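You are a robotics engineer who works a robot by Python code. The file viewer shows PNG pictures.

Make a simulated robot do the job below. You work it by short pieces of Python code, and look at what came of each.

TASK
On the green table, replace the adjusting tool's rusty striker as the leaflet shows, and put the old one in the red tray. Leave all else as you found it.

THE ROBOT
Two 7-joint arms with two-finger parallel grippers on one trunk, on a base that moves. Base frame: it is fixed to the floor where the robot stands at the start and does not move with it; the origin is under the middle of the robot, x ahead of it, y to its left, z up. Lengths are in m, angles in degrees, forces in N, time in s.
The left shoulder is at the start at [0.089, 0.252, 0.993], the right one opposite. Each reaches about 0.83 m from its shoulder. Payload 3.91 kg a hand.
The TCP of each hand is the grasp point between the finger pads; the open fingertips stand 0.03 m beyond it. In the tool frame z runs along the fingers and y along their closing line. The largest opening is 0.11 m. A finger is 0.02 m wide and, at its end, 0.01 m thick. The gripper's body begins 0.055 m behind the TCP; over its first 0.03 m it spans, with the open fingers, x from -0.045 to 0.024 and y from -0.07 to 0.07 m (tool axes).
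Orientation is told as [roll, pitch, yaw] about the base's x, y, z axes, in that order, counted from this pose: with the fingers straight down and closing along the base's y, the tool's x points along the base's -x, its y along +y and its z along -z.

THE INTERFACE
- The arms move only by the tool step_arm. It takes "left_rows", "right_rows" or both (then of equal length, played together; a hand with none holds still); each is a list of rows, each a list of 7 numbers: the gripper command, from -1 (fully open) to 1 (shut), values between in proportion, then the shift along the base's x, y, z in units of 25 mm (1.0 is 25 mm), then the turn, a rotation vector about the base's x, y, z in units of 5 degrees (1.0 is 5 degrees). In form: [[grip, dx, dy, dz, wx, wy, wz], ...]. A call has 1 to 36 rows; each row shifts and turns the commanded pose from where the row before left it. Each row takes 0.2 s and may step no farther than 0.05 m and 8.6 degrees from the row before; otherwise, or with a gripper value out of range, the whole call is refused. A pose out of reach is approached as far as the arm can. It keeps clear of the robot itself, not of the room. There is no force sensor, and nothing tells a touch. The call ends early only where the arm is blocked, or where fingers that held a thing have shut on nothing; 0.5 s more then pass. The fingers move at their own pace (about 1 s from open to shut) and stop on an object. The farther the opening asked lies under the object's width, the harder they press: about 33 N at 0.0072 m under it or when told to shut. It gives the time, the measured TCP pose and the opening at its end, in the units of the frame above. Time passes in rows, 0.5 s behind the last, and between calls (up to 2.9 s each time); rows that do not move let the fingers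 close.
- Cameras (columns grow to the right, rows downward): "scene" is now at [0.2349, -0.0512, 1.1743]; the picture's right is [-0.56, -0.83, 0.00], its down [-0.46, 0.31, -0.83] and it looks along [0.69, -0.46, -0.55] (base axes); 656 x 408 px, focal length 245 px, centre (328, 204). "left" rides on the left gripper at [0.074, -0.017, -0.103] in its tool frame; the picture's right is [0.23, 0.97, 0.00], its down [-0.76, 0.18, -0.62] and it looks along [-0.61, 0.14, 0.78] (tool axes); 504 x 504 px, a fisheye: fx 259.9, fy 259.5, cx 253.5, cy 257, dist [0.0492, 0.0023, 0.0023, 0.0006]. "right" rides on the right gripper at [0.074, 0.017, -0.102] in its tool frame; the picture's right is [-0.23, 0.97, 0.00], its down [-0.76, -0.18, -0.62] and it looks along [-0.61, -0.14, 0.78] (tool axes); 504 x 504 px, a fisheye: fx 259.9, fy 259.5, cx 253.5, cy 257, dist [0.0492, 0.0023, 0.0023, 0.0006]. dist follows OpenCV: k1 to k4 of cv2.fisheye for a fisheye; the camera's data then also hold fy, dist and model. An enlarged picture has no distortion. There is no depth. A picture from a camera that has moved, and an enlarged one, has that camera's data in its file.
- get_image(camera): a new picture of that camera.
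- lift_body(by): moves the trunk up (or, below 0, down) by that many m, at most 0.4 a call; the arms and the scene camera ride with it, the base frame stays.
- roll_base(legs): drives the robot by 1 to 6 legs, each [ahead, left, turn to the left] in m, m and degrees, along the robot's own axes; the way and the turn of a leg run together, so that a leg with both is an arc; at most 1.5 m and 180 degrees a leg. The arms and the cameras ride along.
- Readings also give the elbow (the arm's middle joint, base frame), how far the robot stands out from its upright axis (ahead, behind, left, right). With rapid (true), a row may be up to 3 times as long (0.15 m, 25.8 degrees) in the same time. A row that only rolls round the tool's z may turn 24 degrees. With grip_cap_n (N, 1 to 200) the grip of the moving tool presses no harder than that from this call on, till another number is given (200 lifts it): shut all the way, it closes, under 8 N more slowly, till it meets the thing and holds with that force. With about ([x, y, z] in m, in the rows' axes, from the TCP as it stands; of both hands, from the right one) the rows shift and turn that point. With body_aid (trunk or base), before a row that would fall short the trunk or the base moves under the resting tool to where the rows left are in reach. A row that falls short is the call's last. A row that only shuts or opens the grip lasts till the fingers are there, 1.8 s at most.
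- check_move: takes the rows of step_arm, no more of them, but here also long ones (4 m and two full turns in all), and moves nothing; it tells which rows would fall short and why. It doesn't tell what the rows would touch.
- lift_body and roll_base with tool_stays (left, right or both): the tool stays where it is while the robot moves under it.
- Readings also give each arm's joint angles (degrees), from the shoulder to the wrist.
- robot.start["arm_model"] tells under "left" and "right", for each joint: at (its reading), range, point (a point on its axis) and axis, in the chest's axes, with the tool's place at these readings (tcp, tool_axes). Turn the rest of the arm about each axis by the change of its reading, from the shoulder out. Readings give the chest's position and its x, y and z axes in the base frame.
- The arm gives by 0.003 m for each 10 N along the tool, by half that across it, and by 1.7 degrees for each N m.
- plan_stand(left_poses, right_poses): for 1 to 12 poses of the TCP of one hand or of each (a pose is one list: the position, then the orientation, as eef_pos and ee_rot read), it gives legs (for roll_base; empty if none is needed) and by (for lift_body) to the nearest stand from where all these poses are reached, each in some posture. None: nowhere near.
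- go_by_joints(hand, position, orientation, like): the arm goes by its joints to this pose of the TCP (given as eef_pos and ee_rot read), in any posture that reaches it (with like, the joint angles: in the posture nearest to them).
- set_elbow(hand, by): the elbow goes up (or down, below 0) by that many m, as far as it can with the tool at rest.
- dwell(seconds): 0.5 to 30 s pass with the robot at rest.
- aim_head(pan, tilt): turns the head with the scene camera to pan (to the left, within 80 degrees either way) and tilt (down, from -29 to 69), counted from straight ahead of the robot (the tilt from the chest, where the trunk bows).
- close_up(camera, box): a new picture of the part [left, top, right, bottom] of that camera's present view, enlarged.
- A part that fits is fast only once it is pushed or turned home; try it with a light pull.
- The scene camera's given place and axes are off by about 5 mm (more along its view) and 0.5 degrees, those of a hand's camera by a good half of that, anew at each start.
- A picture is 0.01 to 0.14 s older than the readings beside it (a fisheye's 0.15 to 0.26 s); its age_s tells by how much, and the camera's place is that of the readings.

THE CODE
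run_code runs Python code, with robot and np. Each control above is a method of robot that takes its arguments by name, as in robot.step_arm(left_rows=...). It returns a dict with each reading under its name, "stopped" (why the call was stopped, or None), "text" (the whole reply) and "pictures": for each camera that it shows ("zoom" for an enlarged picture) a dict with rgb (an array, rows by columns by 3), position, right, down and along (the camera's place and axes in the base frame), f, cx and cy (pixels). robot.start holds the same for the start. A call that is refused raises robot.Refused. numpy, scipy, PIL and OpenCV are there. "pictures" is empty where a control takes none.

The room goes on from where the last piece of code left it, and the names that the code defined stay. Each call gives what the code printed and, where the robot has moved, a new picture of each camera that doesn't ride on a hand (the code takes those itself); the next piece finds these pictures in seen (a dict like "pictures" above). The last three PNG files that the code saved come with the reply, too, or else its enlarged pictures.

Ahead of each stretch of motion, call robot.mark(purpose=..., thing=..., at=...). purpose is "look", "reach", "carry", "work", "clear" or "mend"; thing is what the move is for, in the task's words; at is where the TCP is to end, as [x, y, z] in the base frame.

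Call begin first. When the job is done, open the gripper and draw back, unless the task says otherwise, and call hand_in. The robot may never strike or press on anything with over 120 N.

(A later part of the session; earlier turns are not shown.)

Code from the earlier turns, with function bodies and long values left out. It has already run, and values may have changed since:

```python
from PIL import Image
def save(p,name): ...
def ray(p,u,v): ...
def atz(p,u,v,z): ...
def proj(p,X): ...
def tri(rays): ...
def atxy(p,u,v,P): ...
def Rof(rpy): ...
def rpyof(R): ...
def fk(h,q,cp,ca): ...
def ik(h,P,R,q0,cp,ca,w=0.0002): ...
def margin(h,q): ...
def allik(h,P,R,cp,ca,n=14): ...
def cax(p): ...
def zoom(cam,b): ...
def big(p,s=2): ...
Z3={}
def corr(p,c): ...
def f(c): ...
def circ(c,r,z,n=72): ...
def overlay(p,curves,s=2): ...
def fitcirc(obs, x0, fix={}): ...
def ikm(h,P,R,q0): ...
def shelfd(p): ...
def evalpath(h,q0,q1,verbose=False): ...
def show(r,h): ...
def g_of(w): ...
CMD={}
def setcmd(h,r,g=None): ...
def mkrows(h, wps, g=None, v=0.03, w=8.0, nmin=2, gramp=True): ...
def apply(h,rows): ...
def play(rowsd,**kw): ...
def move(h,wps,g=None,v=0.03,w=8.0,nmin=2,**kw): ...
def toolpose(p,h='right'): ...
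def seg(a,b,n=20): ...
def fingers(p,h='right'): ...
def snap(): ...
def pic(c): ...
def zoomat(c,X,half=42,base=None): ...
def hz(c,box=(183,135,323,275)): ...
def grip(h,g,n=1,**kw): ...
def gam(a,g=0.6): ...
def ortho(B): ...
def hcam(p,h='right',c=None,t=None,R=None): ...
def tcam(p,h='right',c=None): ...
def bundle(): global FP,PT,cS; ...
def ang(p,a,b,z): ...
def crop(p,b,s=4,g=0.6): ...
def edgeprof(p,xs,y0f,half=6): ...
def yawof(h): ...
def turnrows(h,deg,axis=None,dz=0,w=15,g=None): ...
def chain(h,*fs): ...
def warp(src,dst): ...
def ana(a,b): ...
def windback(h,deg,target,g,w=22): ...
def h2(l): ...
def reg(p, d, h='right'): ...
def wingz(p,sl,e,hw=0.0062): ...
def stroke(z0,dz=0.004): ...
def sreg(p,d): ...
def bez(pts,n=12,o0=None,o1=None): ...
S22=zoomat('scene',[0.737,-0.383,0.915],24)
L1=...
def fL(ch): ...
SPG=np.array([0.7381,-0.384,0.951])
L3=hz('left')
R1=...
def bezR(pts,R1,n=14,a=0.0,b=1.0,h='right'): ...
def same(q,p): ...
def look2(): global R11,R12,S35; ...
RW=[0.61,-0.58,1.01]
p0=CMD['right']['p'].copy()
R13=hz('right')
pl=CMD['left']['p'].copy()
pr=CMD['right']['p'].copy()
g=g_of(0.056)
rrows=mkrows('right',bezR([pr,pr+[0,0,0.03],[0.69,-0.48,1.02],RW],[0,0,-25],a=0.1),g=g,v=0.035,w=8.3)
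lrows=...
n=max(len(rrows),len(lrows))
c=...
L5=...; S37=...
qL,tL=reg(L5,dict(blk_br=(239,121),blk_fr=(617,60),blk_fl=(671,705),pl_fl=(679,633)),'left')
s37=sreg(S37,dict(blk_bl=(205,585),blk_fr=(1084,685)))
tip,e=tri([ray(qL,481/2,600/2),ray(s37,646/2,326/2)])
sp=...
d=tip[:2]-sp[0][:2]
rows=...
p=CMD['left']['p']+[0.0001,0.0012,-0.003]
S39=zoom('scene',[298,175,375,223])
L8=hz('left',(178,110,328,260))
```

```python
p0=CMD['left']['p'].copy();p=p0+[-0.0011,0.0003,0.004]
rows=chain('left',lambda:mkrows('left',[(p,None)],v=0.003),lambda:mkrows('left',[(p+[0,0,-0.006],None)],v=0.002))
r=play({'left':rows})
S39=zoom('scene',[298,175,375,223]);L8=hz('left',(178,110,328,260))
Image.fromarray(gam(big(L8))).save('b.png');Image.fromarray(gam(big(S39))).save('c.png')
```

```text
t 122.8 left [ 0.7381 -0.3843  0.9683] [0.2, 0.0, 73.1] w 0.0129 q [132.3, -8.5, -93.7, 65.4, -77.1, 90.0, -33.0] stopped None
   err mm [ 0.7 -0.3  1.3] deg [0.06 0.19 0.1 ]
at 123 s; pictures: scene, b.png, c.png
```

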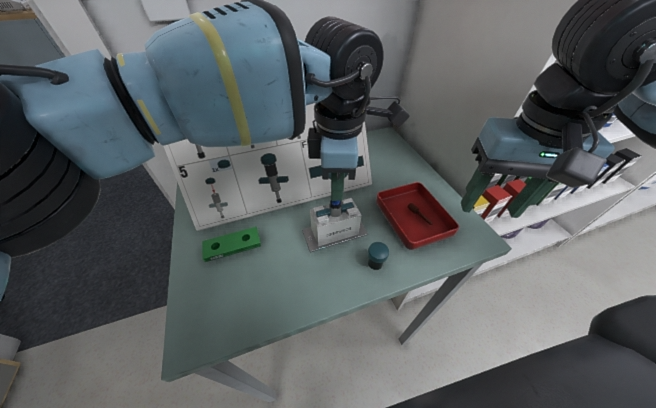

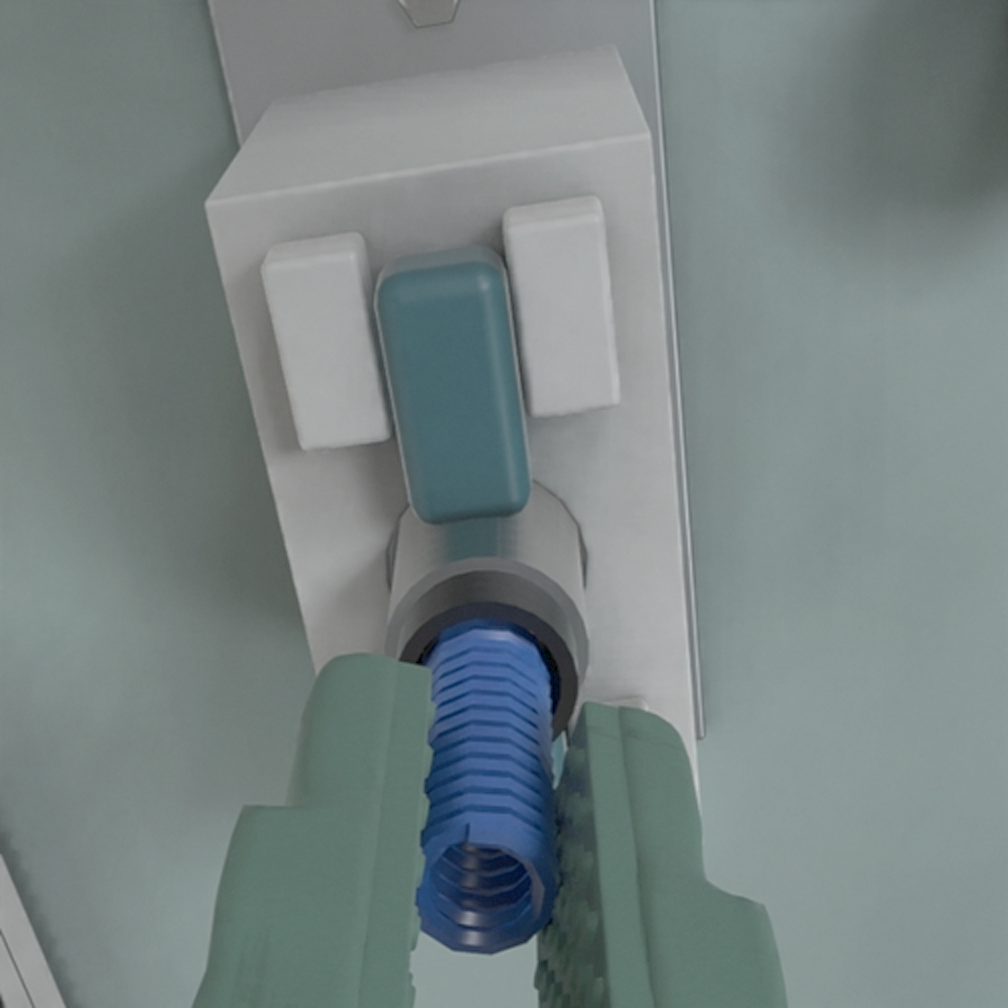

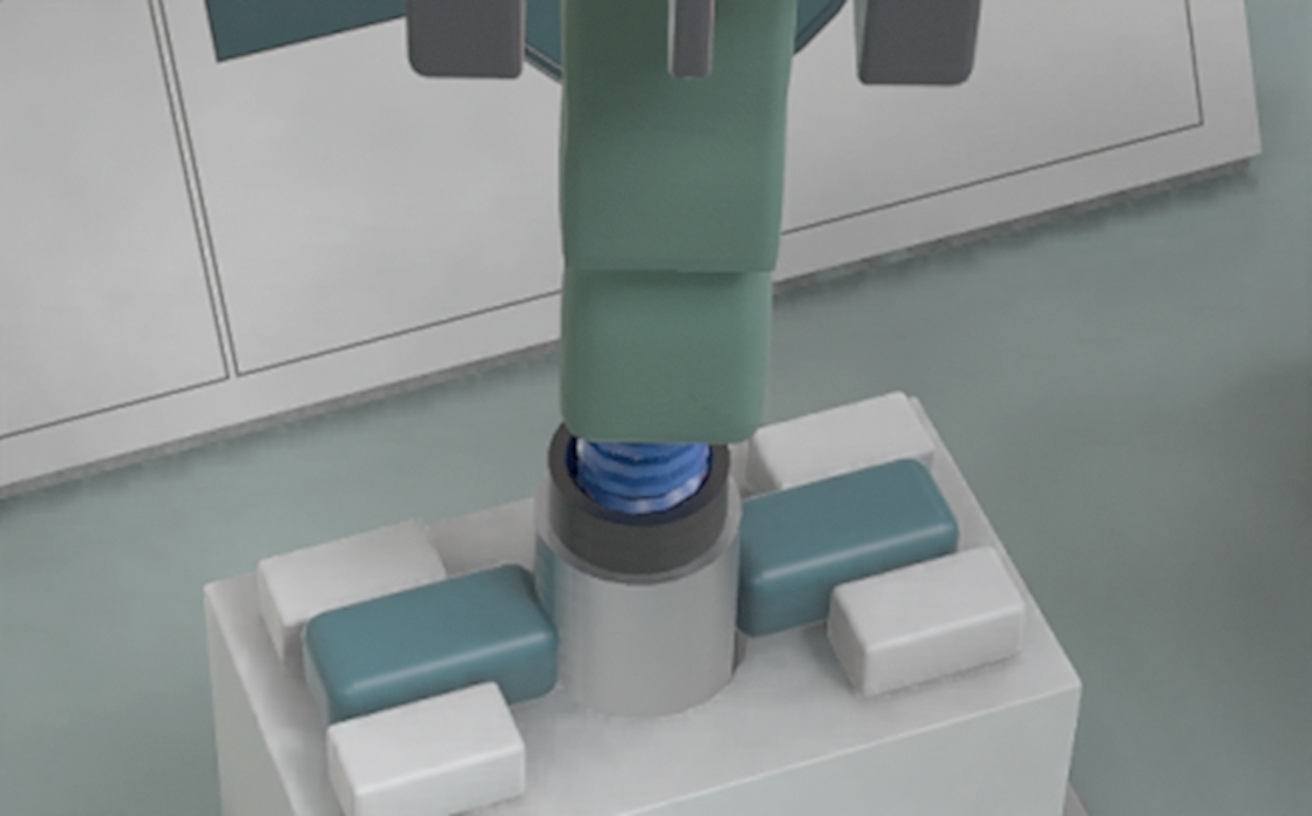

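```python
p=CMD['left']['p'].copy()
r=move('left',[([p[0],p[1]+0.0003,0.9497],None)],v=0.005)
S39=zoom('scene',[298,175,375,223]);L9=hz('left')
Image.fromarray(gam(np.hstack([L3['rgb'],L9['rgb']]))).save('b.png')
```

```text
t 124.3 left [ 0.7374 -0.3841  0.9499] [0.2, -0.1, 73.1] w 0.0129 q [130.8, -8.3, -94.7, 66.4, -78.2, 88.6, -32.5] stopped None
   err mm [-0.  -0.4  0.2] deg [0.15 0.16 0.1 ]
at 124 s; pictures: scene, b.png
```

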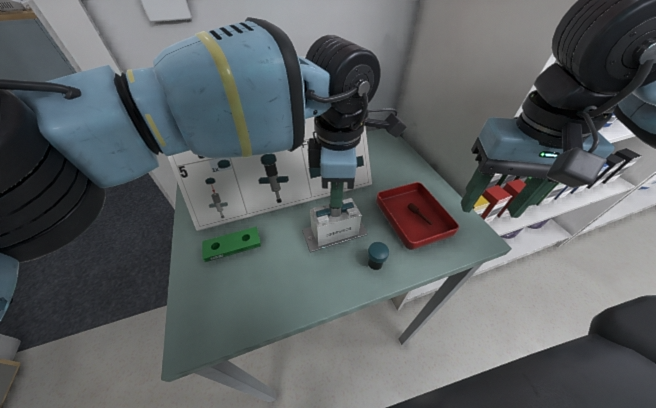

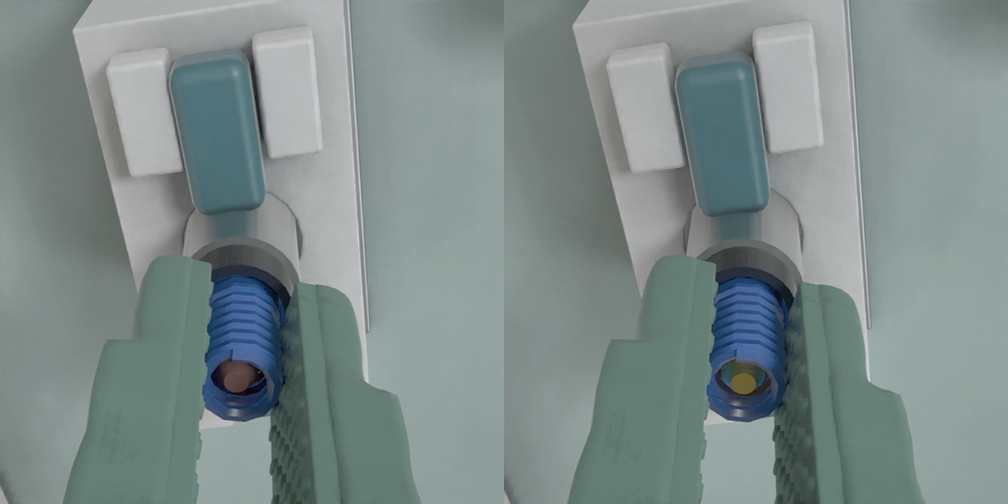

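```python
LEND=[0.60,0.0,1.04]
robot.mark(purpose='clear',thing='blue spring',at=LEND)
g=g_of(0.032);p0=CMD['left']['p'].copy()
r=play({'left':chain('left',lambda:[[g,0,0,0,0,0,0]],lambda:mkrows('left',[(p0+[0,0,0.03],None)],v=0.015))})
L10=hz('left')
SG=np.array([0.6463,-0.4386,0.886])
robot.mark(purpose='reach',thing='black sleeve with its teal cap',at=[float(x) for x in SG])
pl=CMD['left']['p'].copy();pr=CMD['right']['p'].copy();g=g_of(0.056)
lrows=mkrows('left',bez([pl,pl+[0,0,0.05],[0.70,-0.2,1.04],LEND],n=20),v=0.04)
rrows=[[g,0,0,0,0,0,0]]*3+mkrows('right',bezR([pr,[0.64,-0.46,1.01],[SG[0],SG[1],0.98],SG+[0,0,0.03]],[0,0,45],b=0.9),v=0.03,w=8.3)
n=max(len(rrows),len(lrows))
c=robot.check_move(left_rows=lrows+[[lrows[-1][0],0,0,0,0,0,0]]*(n-len(lrows)),right_rows=rrows+[[g,0,0,0,0,0,0]]*(n-len(rrows)))['text'];print(c,len(lrows),len(rrows))
if c.startswith('every'):
    r=play({'left':lrows,'right':rrows})
    S40=zoomat('scene',[0.737,-0.383,0.915],24);R14=hz('right',(178,110,328,260))
    zt=r['right_eef_pos'][2]
    Image.fromarray(gam(np.hstack([L1['rgb'],L10['rgb']]))).save('a.png')
    Image.fromarray(gam(overlay(tcam(R14),[circ([0,0],0.0149,zt-0.8195),circ([0,0],0.0188,zt-0.8552),circ([0,0],0.018,zt-0.8675)]))).save('b.png')
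    Image.fromarray(gam(np.hstack([big(x[60:380,180:500],2) for x in (warp(S22,S40),S40['rgb'])]))).save('c.png')
```

```text
t 125.7 left [ 0.7377 -0.3839  0.9801] [0.2, 0.0, 73.1] w 0.0319 q [133.3, -8.4, -92.8, 65.1, -76.6, 91.2, -33.2] stopped None
   err mm [ 0.3 -0.2  0.4] deg [0.06 0.19 0.1 ]
every row is in reach 13 14
t 128.9 left [ 0.5994 -0.0001  1.04  ] [0.2, 0.0, 73.1] w 0.0319 q [143.2, 64.1, -86.2, 129.9, -66.5, 101.9, -38.0] stopped None
   err mm [-0.6 -0.1  0. ] deg [0.06 0.19 0.1 ]
t 128.9 right [ 0.6465 -0.4382  0.914 ] [0.1, 0.3, 45.2] w 0.056 q [116.7, 44.2, -82.7, 124.1, -89.5, 95.5, -145.8] stopped None
   err mm [ 0.2  0.4 -2. ] deg [-0.14  0.28  0.2 ]
at 129 s; pictures: scene, a.png, b.png, c.png
```

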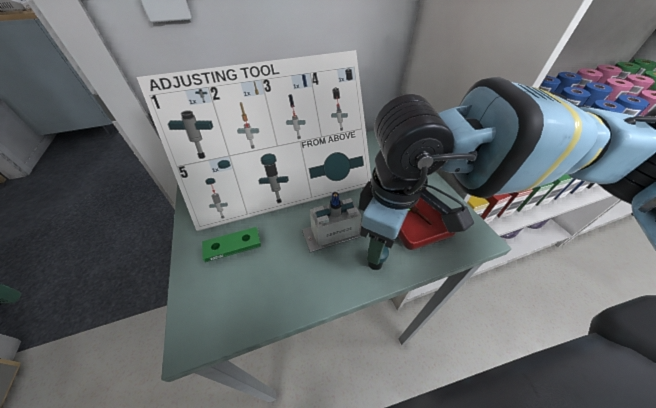

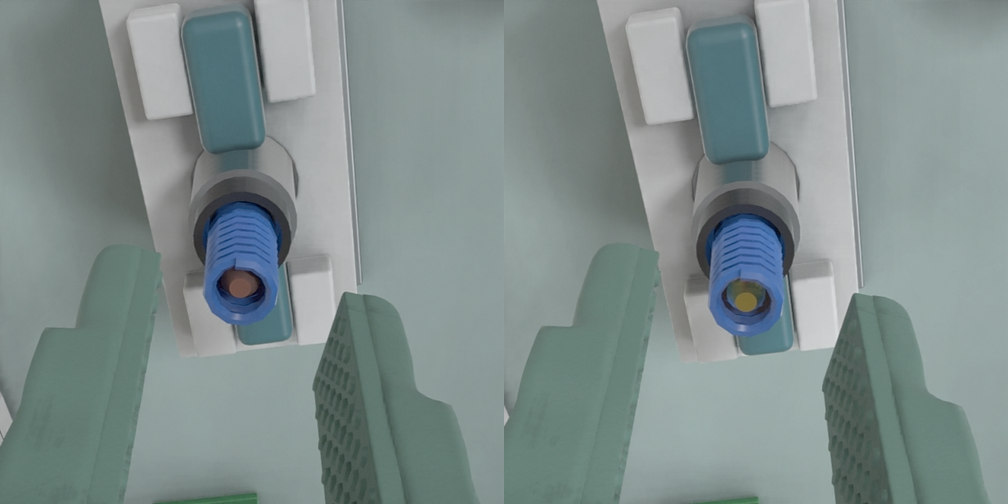

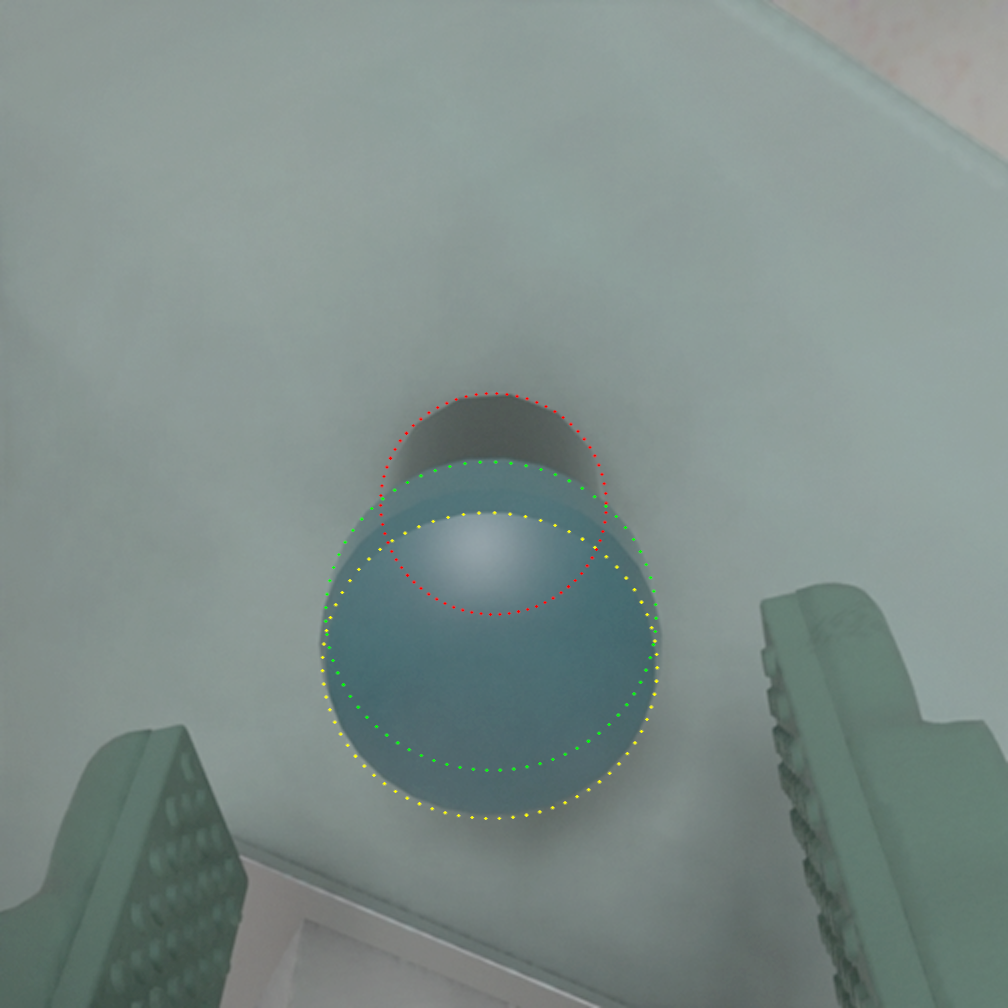

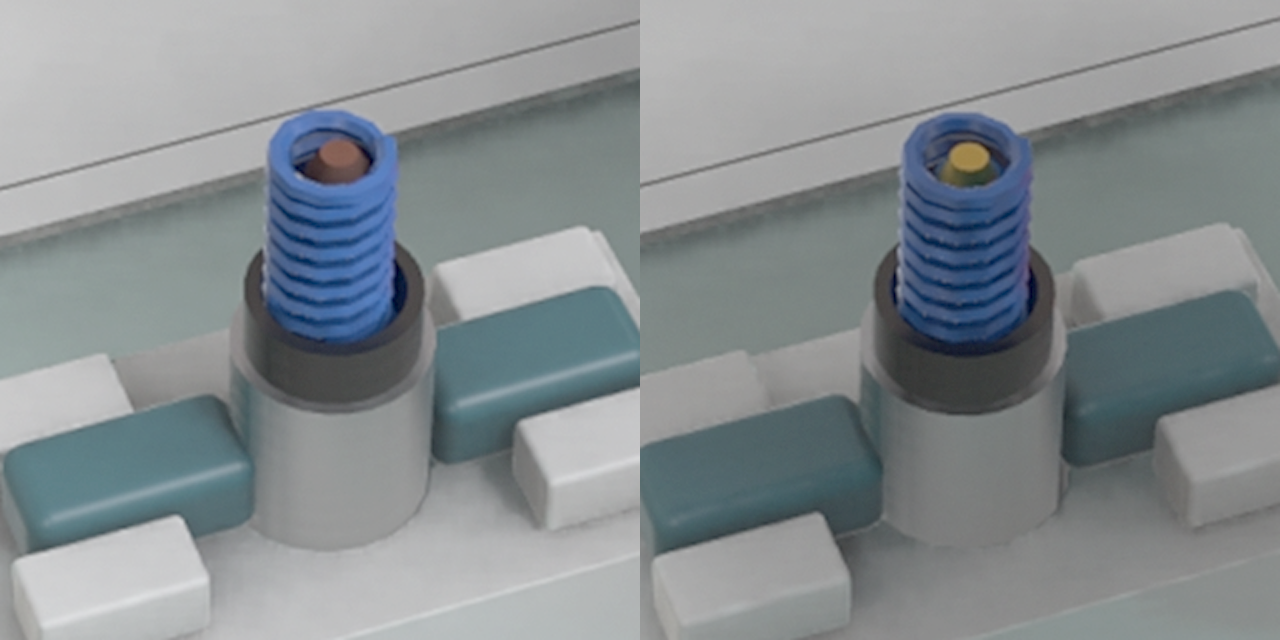

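```python
r=move('right',[(SG,None)],v=0.012)
r=grip('right',1,grip_cap_n=200)
R15=hz('right',(178,110,328,260))
AX=np.array([0.7378,-0.3832])
robot.mark(purpose='carry',thing='black sleeve with its teal cap, onto the body',at=[0.7378,-0.3832,0.978])
p1=CMD['right']['p'].copy()
rows=chain('right',lambda:mkrows('right',bez([p1,p1+[0,0,0.14],[0.665,-0.427,1.05],[AX[0],AX[1],1.06],[AX[0],AX[1],1.013]],n=24),v=0.028))
c=robot.check_move(right_rows=rows)['text'];print(c,len(rows))
print((p1+np.cumsum(np.array(rows)[:,1:4],0)*0.025-[0,0,0.067]).round(3))
if c.startswith('every') and 0.034<r['right_width']<0.04:
    r=play({'right':rows})
    r=move('right',[([AX[0],AX[1],0.989],None)],v=0.008)
    S41=zoom('scene',[298,175,375,223]);R16=hz('right',(178,110,328,260));R17=hz('right',(215,145,291,221))
    Image.fromarray(gam(big(R16))).save('a.png');Image.fromarray(gam(big(R17))).save('b.png');Image.fromarray(gam(big(S41))).save('c.png')
```

```text
t 130.1 right [ 0.6453 -0.4383  0.8846] [0.1, 0.2, 45.1] w 0.056 q [113.5, 44.3, -84.6, 124.3, -93.8, 93.4, -145.8] stopped None
   err mm [-1.   0.3 -1.4] deg [-0.07  0.21  0.1 ]
t 130.9 right [ 0.6454 -0.4383  0.8843] [0.1, 0.2, 45.1] w 0.037 q [113.5, 44.3, -84.6, 124.2, -93.8, 93.3, -145.9] stopped None
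   err mm [-0.9  0.3 -1.7] deg [-0.07  0.21  0.1 ]
every row is in reach 11
[[ 0.646 -0.439  0.83 ]
 [ 0.647 -0.438  0.851]
 [ 0.648 -0.437  0.877]
 [ 0.651 -0.436  0.903]
 [ 0.657 -0.432  0.929]
 [ 0.668 -0.426  0.952]
 [ 0.685 -0.415  0.969]
 [ 0.706 -0.402  0.975]
 [ 0.728 -0.389  0.969]
 [ 0.737 -0.384  0.955]
 [ 0.738 -0.383  0.946]]
t 133.6 right [ 0.7386 -0.3821  1.0095] [0.0, 0.2, 45.1] w 0.037 q [129.1, 28.1, -82.0, 96.7, -80.9, 101.1, -155.4] stopped None
   err mm [ 0.8  1.1 -3.5] deg [-0.14  0.14  0.1 ]
t 135.0 right [ 0.7367 -0.3821  0.9867] [0.1, 0.2, 45.1] w 0.037 q [126.8, 28.8, -82.9, 98.3, -82.9, 99.3, -155.0] stopped None
   err mm [-1.1  1.1 -2.3] deg [-0.07  0.21  0.1 ]
at 135 s; pictures: scene, a.png, b.png, c.png
```

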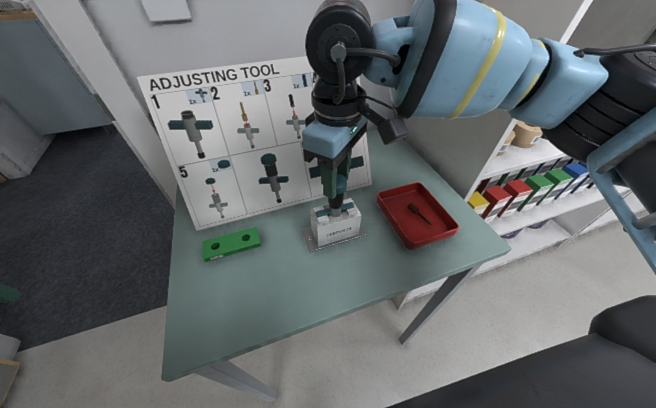

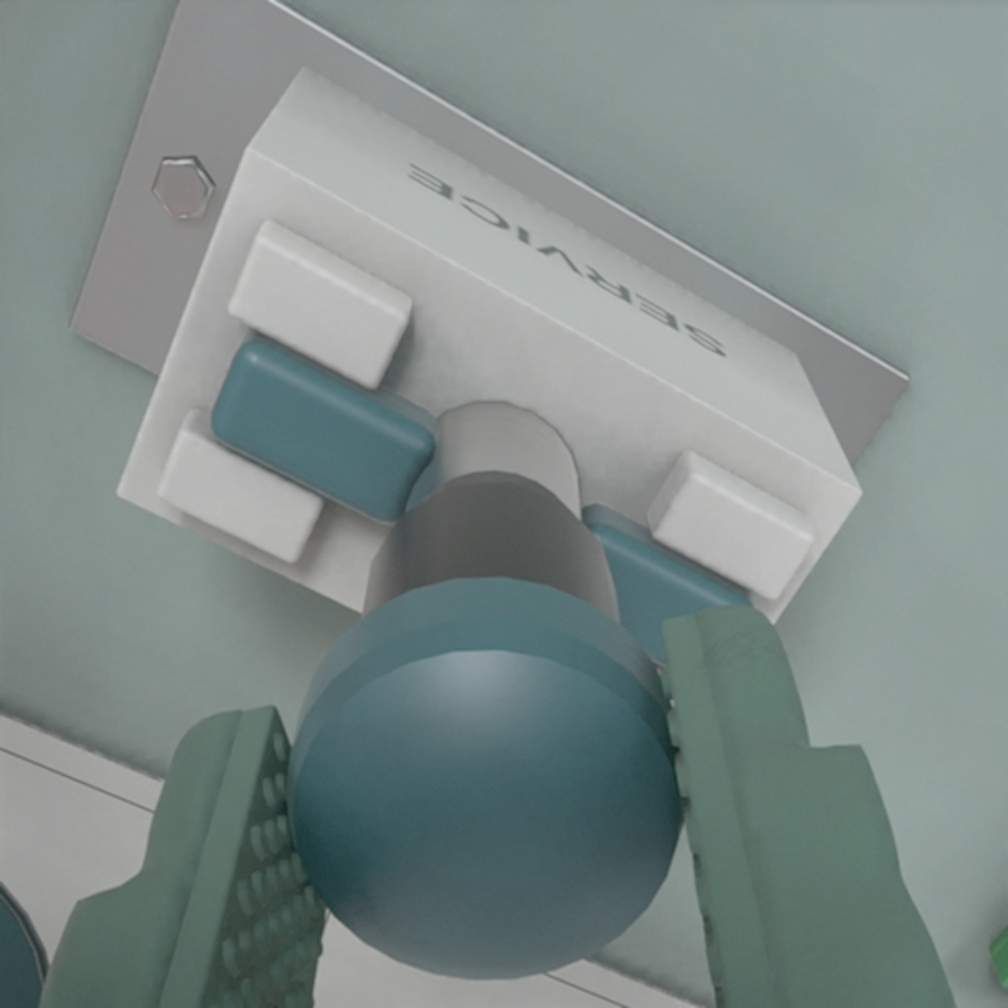

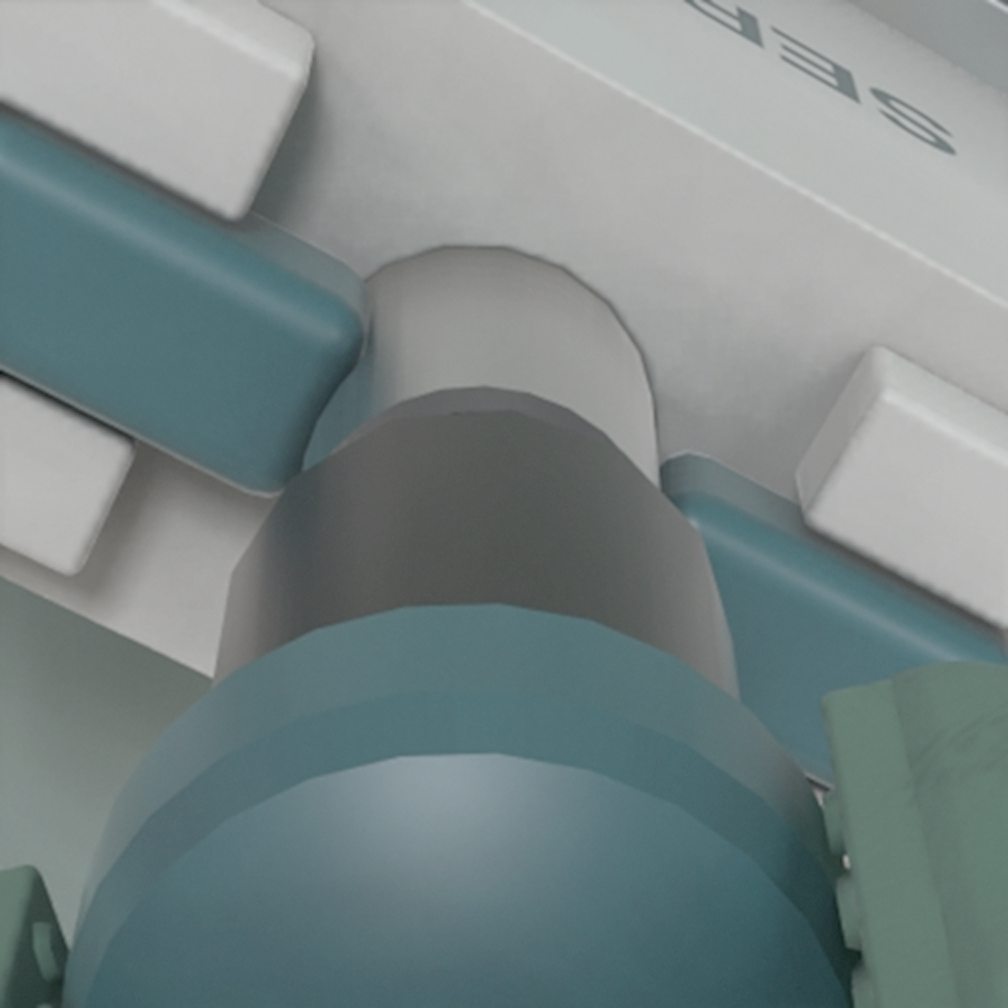

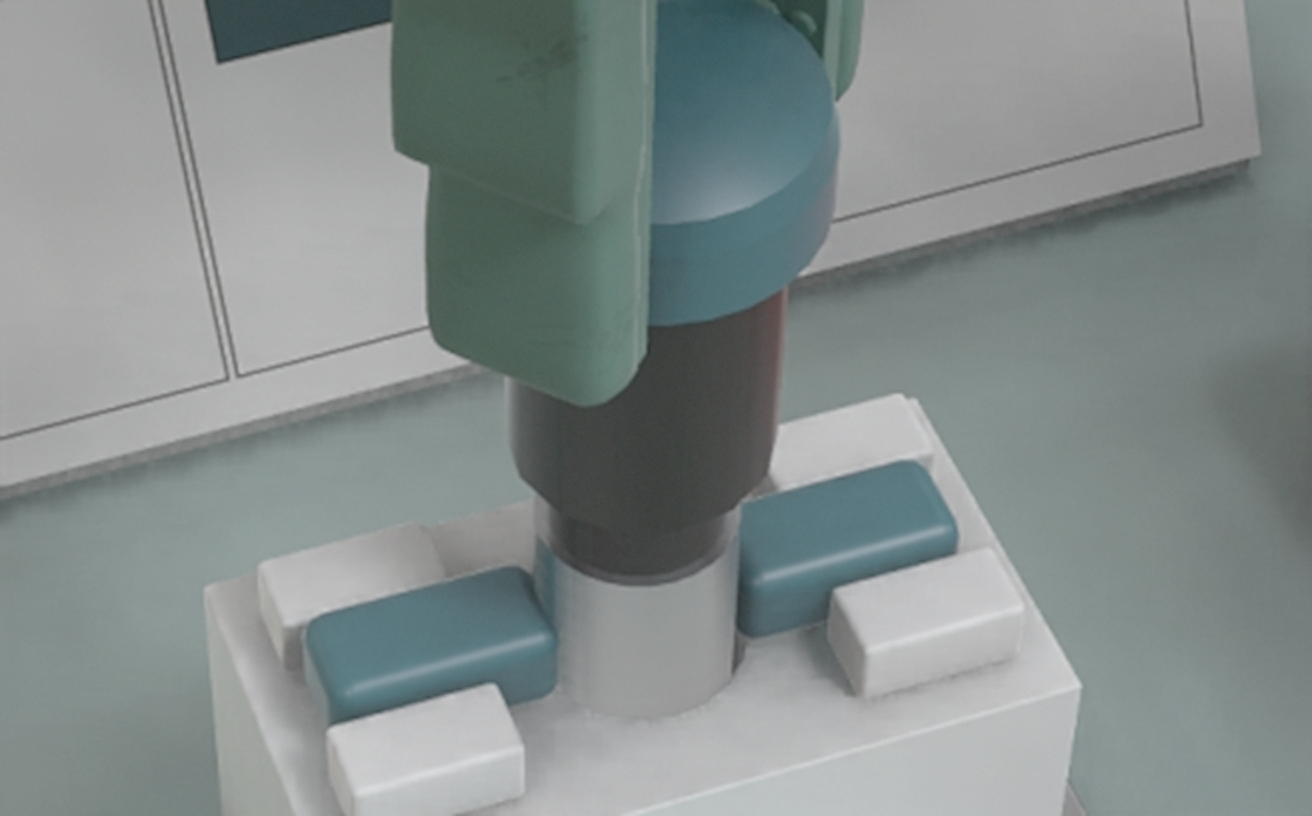

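```python
q16,t16=reg(R16,dict(blk_fr=(248,146),blk_br=(116,494),blk_fl=(862,492),pl_br=(69,327),pl_fl=(910,379)));print(t16)
q17=same(q16,R17);s41=sreg(S41,dict(blk_bl=(204,587),blk_fr=(1082,687)))
a=fitcirc([(q17,h2([(392,409),(432,393),(483,386),(532,392),(578,413)])),(s41,h2([(535,510),(560,561),(638,587),(715,561),(742,510)]))],[0.738,-0.383,0.9071,0.0115],{3:1});print(a)
b=fitcirc([(q17,h2([(231,578),(294,480),(401,420),(520,408),(632,456),(703,542)])),(s41,h2([(517,475),(556,513),(617,533),(735,510),(769,474)]))],[0.738,-0.383,0.921,0.015],{3:1});print(b)
Image.fromarray(gam(overlay(q17,[circ(x[0],x[0][3],x[0][2]) for x in (a,b)]))).save('a.png')
Image.fromarray(gam(overlay(s41,[circ(x[0],x[0][3],x[0][2],36) for x in (a,b)],4),0.45)[600:1300,900:1700]).save('b.png')
```

```text
[ 0.7372 -0.3832  0.9868]
(array([ 0.7379, -0.383 ,  0.9069,  0.0115]), array([-0.33, -0.24, -0.12,  0.01, -0.01, -0.3 ,  0.07,  0.15,  0.13,
        0.27]))
(array([ 0.738 , -0.3829,  0.9194,  0.015 ]), array([-0.26, -0.39, -0.44, -0.09, -0.1 , -0.22, -0.36, -0.02,  0.09,
        0.47,  0.45]))
at 135 s; pictures: a.png, b.png
```

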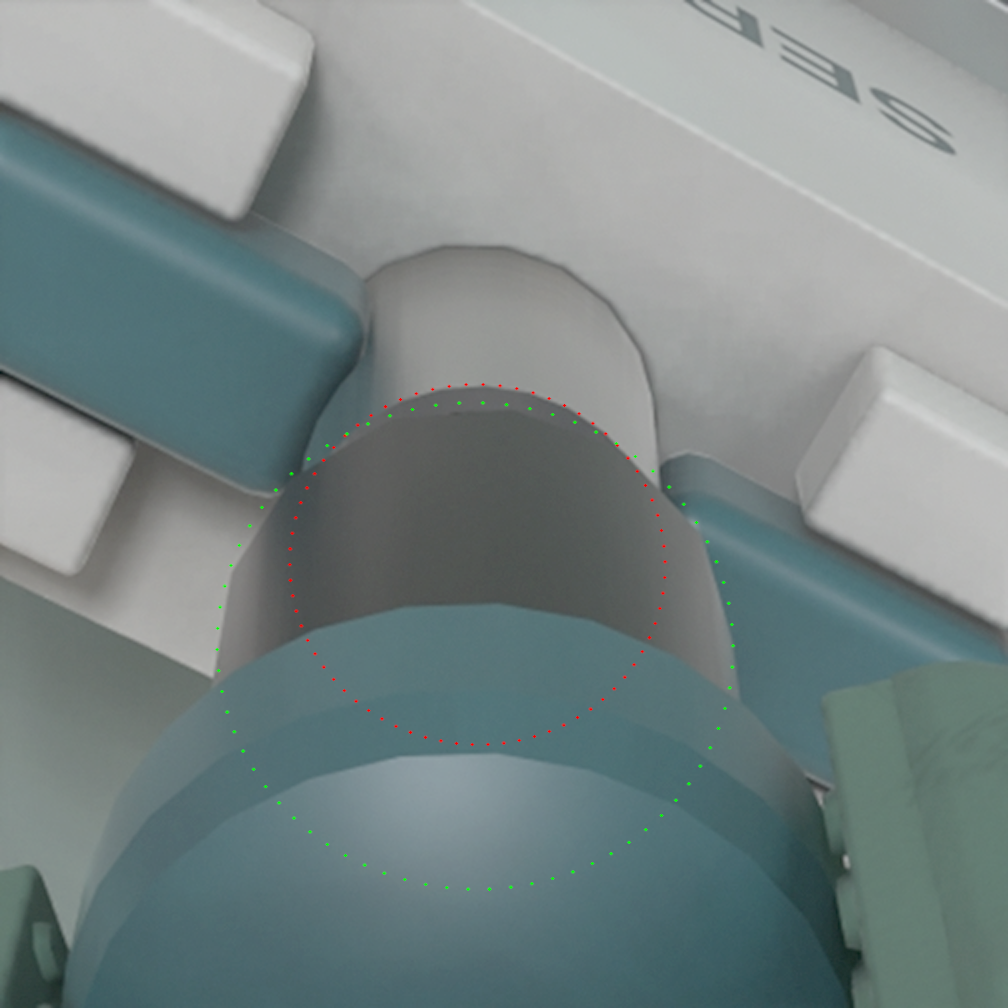

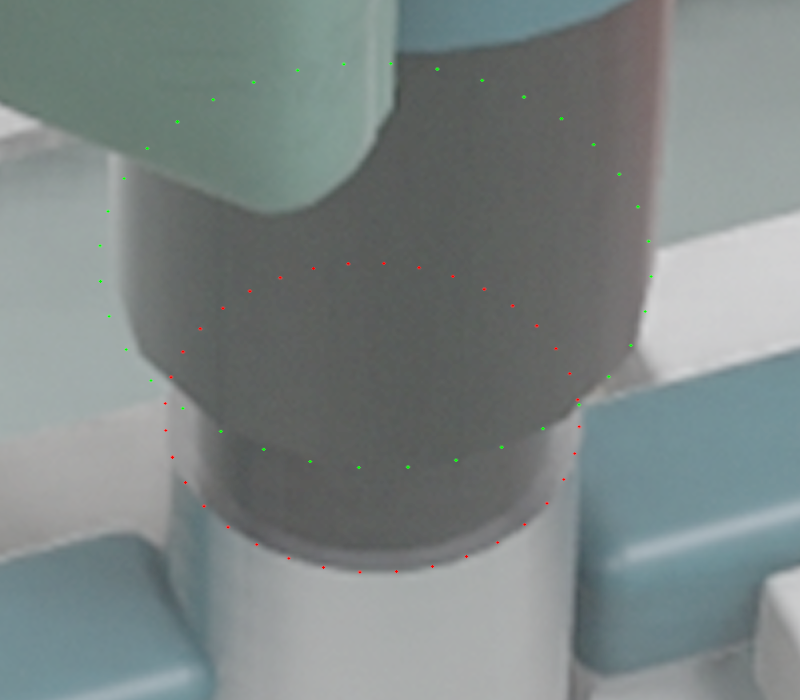

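```python
r=move('right',[([AX[0],AX[1],0.980],None)],v=0.003)
Sa=zoom('scene',[298,175,375,223]);Ra=hz('right')
robot.mark(purpose='work',thing='black sleeve with its teal cap, screwed on',at=[0.7378,-0.3832,0.973])
if r['right_eef_pos'][2]-0.980<0.0025:
    r=play({'right':turnrows('right',-309,None,dz=-0.0015,w=16)})
Sb=zoom('scene',[298,175,375,223]);Rb=hz('right')
def showpair(Sa,Sb,Ra,Rb):
    Image.fromarray(gam(np.hstack([Ra['rgb'],Rb['rgb']]))).save('a.png')
    Image.fromarray(gam(np.hstack([big(x['rgb'][130:400,215:430],3) for x in (Sa,Sb)]),0.5)).save('b.png')
showpair(Sa,Sb,Ra,Rb);T1=(Sa,Sb,Ra,Rb)
```

```text
t 136.2 right [ 0.7372 -0.3823  0.9809] [0.1, 0.2, 45.1] w 0.037 q [126.2, 28.9, -83.2, 98.6, -83.6, 98.7, -155.0] stopped None
   err mm [-0.6  0.9  0.9] deg [-0.07  0.21  0.1 ]
t 140.8 right [ 0.7375 -0.3837  0.9784] [-0.2, 0.0, 96.1] w 0.037 q [139.6, 28.8, -100.7, 99.1, -74.1, 86.0, 151.9] stopped None
   err mm [-0.3 -0.5 -0.1] deg [ 0.02 -0.2   0.1 ]
at 141 s; pictures: scene, a.png, b.png
```

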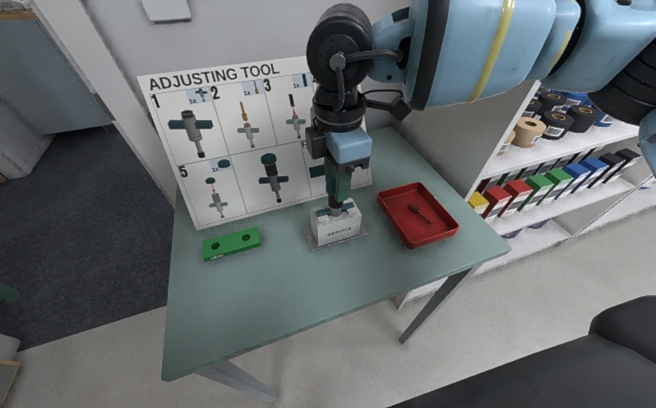

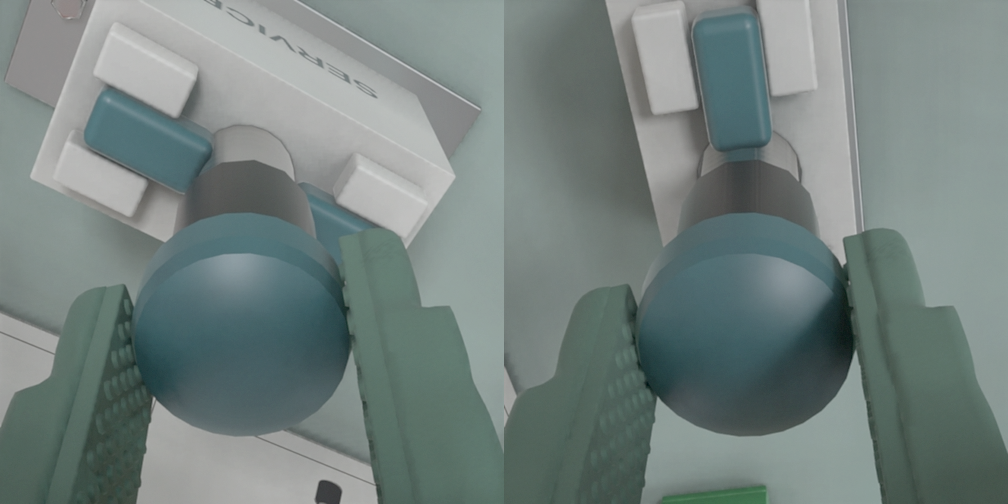

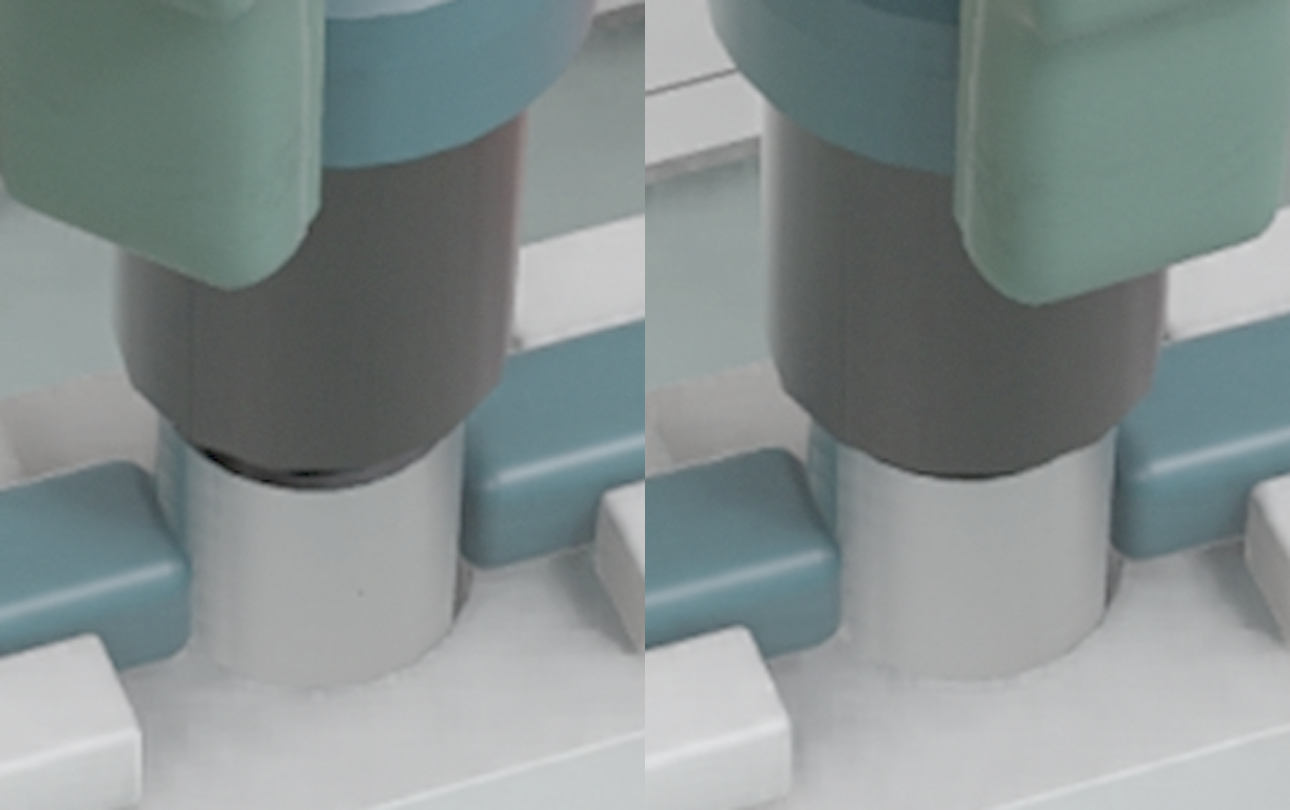

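```python
def screw(back,deg,z0,dz,w=18):
    g=g_of(0.052)
    rows=chain('right',lambda:[[g,0,0,0,0,0,0]],lambda:windback('right',back,[AX[0],AX[1]-0.0003,z0],g,w=23),lambda:[[1,0,0,0,0,0,0]])
    r=play({'right':rows})
    Sa=zoom('scene',[298,175,375,223]);Ra=hz('right')
    r=play({'right':turnrows('right',-deg,None,dz=dz,w=w)})
    Sb=zoom('scene',[298,175,375,223]);Rb=hz('right')
    return Sa,Sb,Ra,Rb
T2=screw(309,309,0.979,-0.002)
T3=screw(309,309,0.9775,-0.002)
showpair(*T3)
Image.fromarray(gam(np.hstack([big(x[130:400,215:430],3) for x in (T2[1]['rgb'],warp(Z3['tool'],T2[1]))]),0.5)).save('c.png')
```

```text
t 145.5 right [ 0.7368 -0.3847  0.9784] [0.1, 0.1, 45.6] w 0.0361 q [126.3, 29.3, -83.7, 99.0, -83.5, 98.0, -155.4] stopped None
   err mm [-1.  -1.2 -0.6] deg [-0.    0.14  0.6 ]
t 149.7 right [ 0.7375 -0.3845  0.9755] [0.1, -0.1, 96.0] w 0.0361 q [139.0, 28.8, -100.6, 98.9, -74.2, 86.1, 151.8] stopped None
   err mm [-0.3 -1.  -1.5] deg [0.09 0.11 0.  ]
t 154.6 right [ 0.7378 -0.3829  0.9755] [-0.1, 0.0, 45.2] w 0.0367 q [125.9, 29.1, -83.6, 98.9, -84.1, 98.1, -155.0] stopped None
   err mm [ 0.   0.6 -2. ] deg [-0.07 -0.07  0.2 ]
t 158.8 right [ 0.7371 -0.3844  0.9735] [-0.3, 0.0, 96.1] w 0.0367 q [138.5, 28.9, -100.0, 99.1, -75.0, 86.5, 151.9] stopped None
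   err mm [-0.7 -0.9 -2. ] deg [ 0.03 -0.3   0.1 ]
at 159 s; pictures: scene, a.png, b.png, c.png
```

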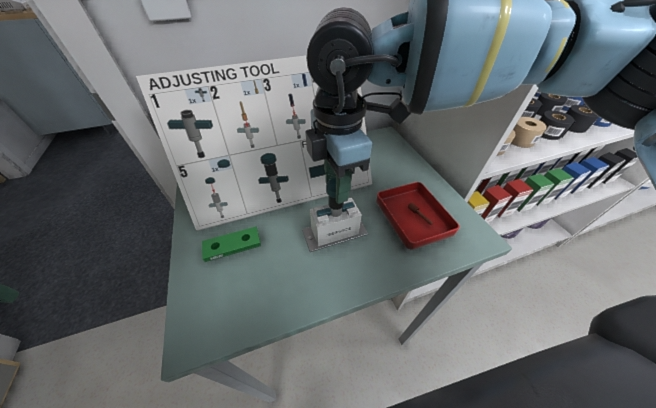

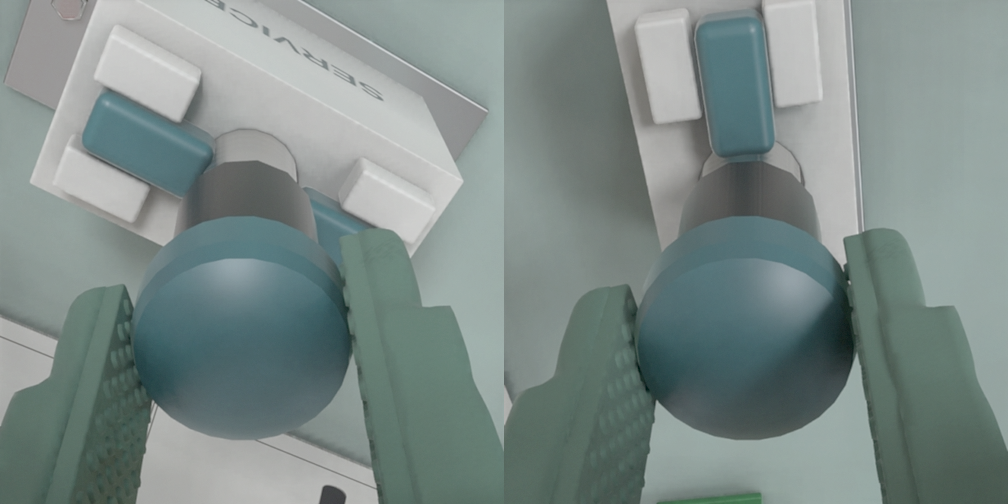

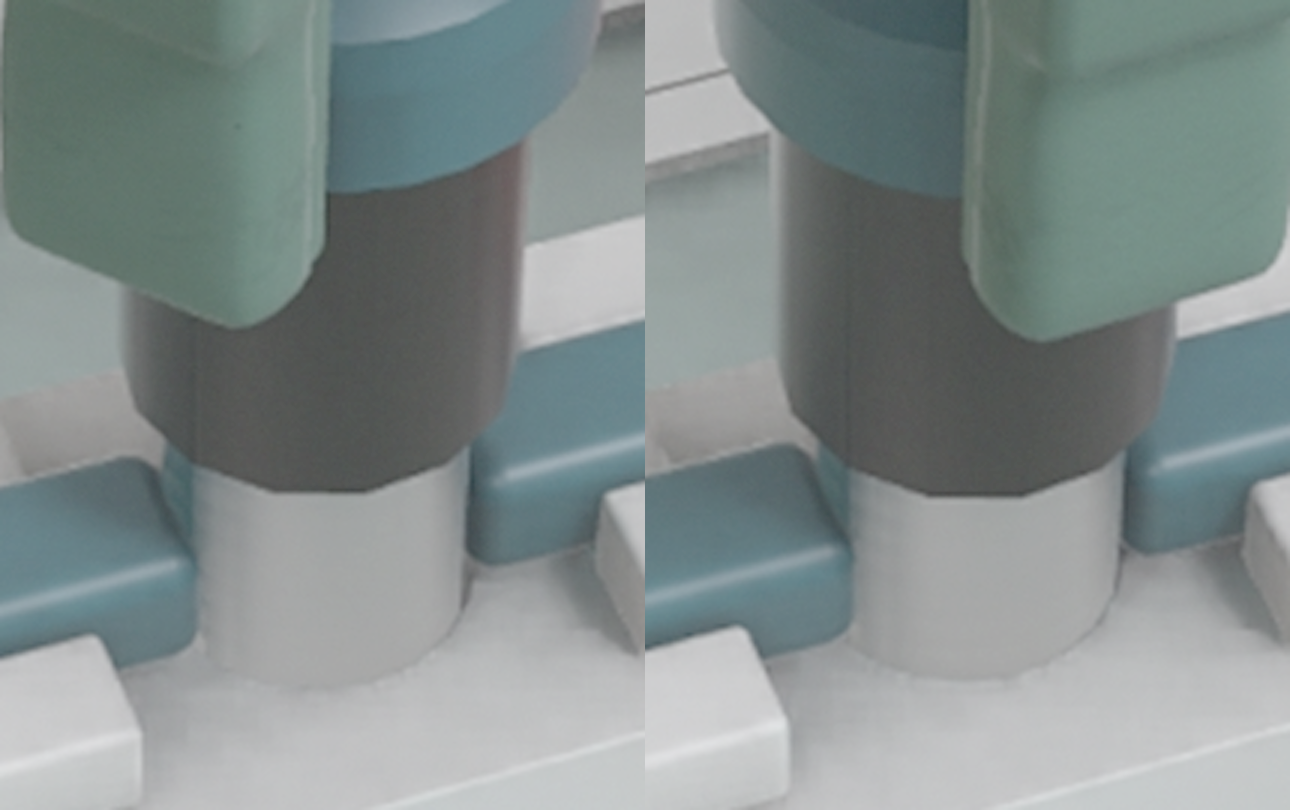

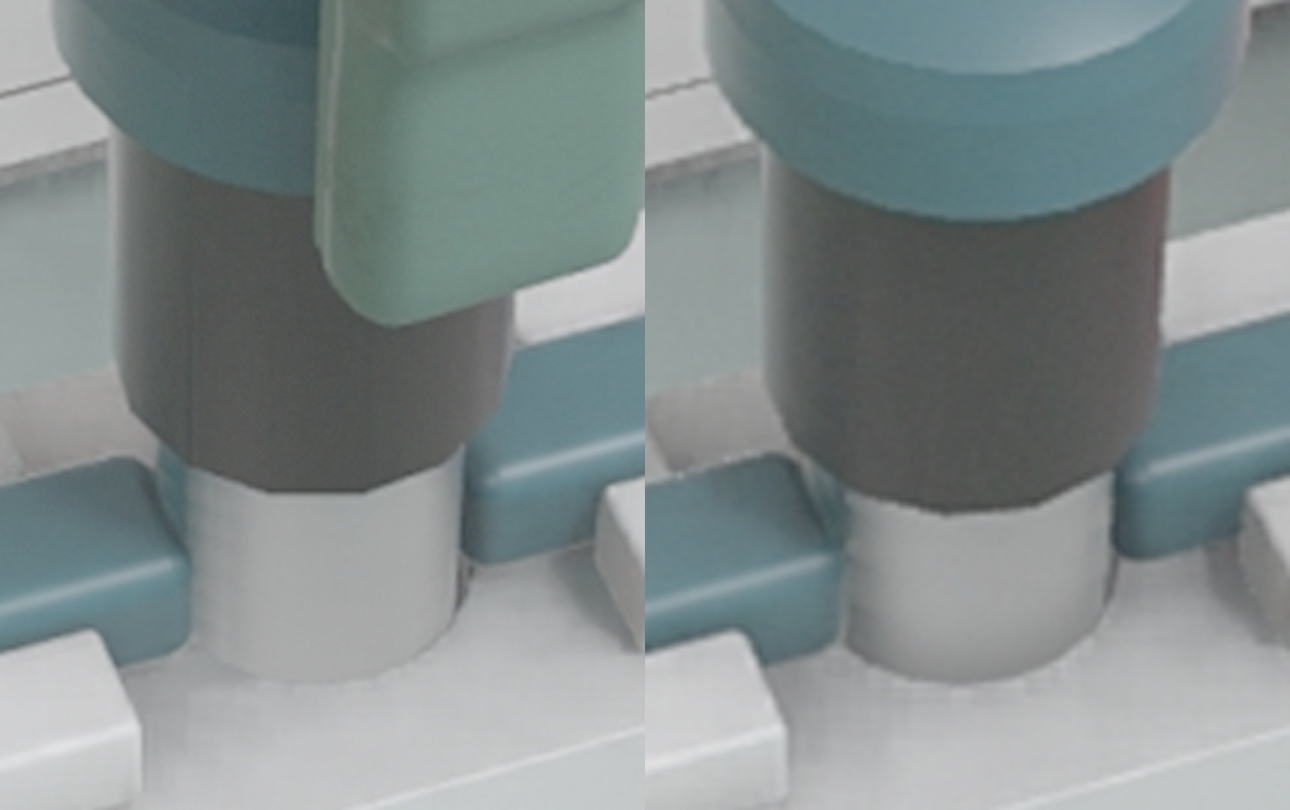

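```python
T4=screw(257,135,0.9758,-0.0012,w=15)
showpair(*T4)
Image.fromarray(np.vstack([crop(p,(140,130,365,280),4) for p in T4[2:]])).save('c.png')
```

```text
t 163.1 right [ 0.7387 -0.3839  0.9742] [0.3, -0.1, -6.6] w 0.037 q [127.0, 29.3, -85.2, 99.0, -83.3, 96.7, -103.4] stopped None
   err mm [ 0.9 -0.4 -1.6] deg [ 0.29 -0.13  0.4 ]
t 165.5 right [ 0.7378 -0.3841  0.9735] [0.1, -0.3, -141.6] w 0.037 q [131.7, 29.2, -91.6, 98.6, -79.6, 92.7, 30.8] stopped None
   err mm [ 0.  -0.6 -1.1] deg [-0.26  0.17  0.4 ]
at 165 s; pictures: scene, a.png, b.png, c.png
```

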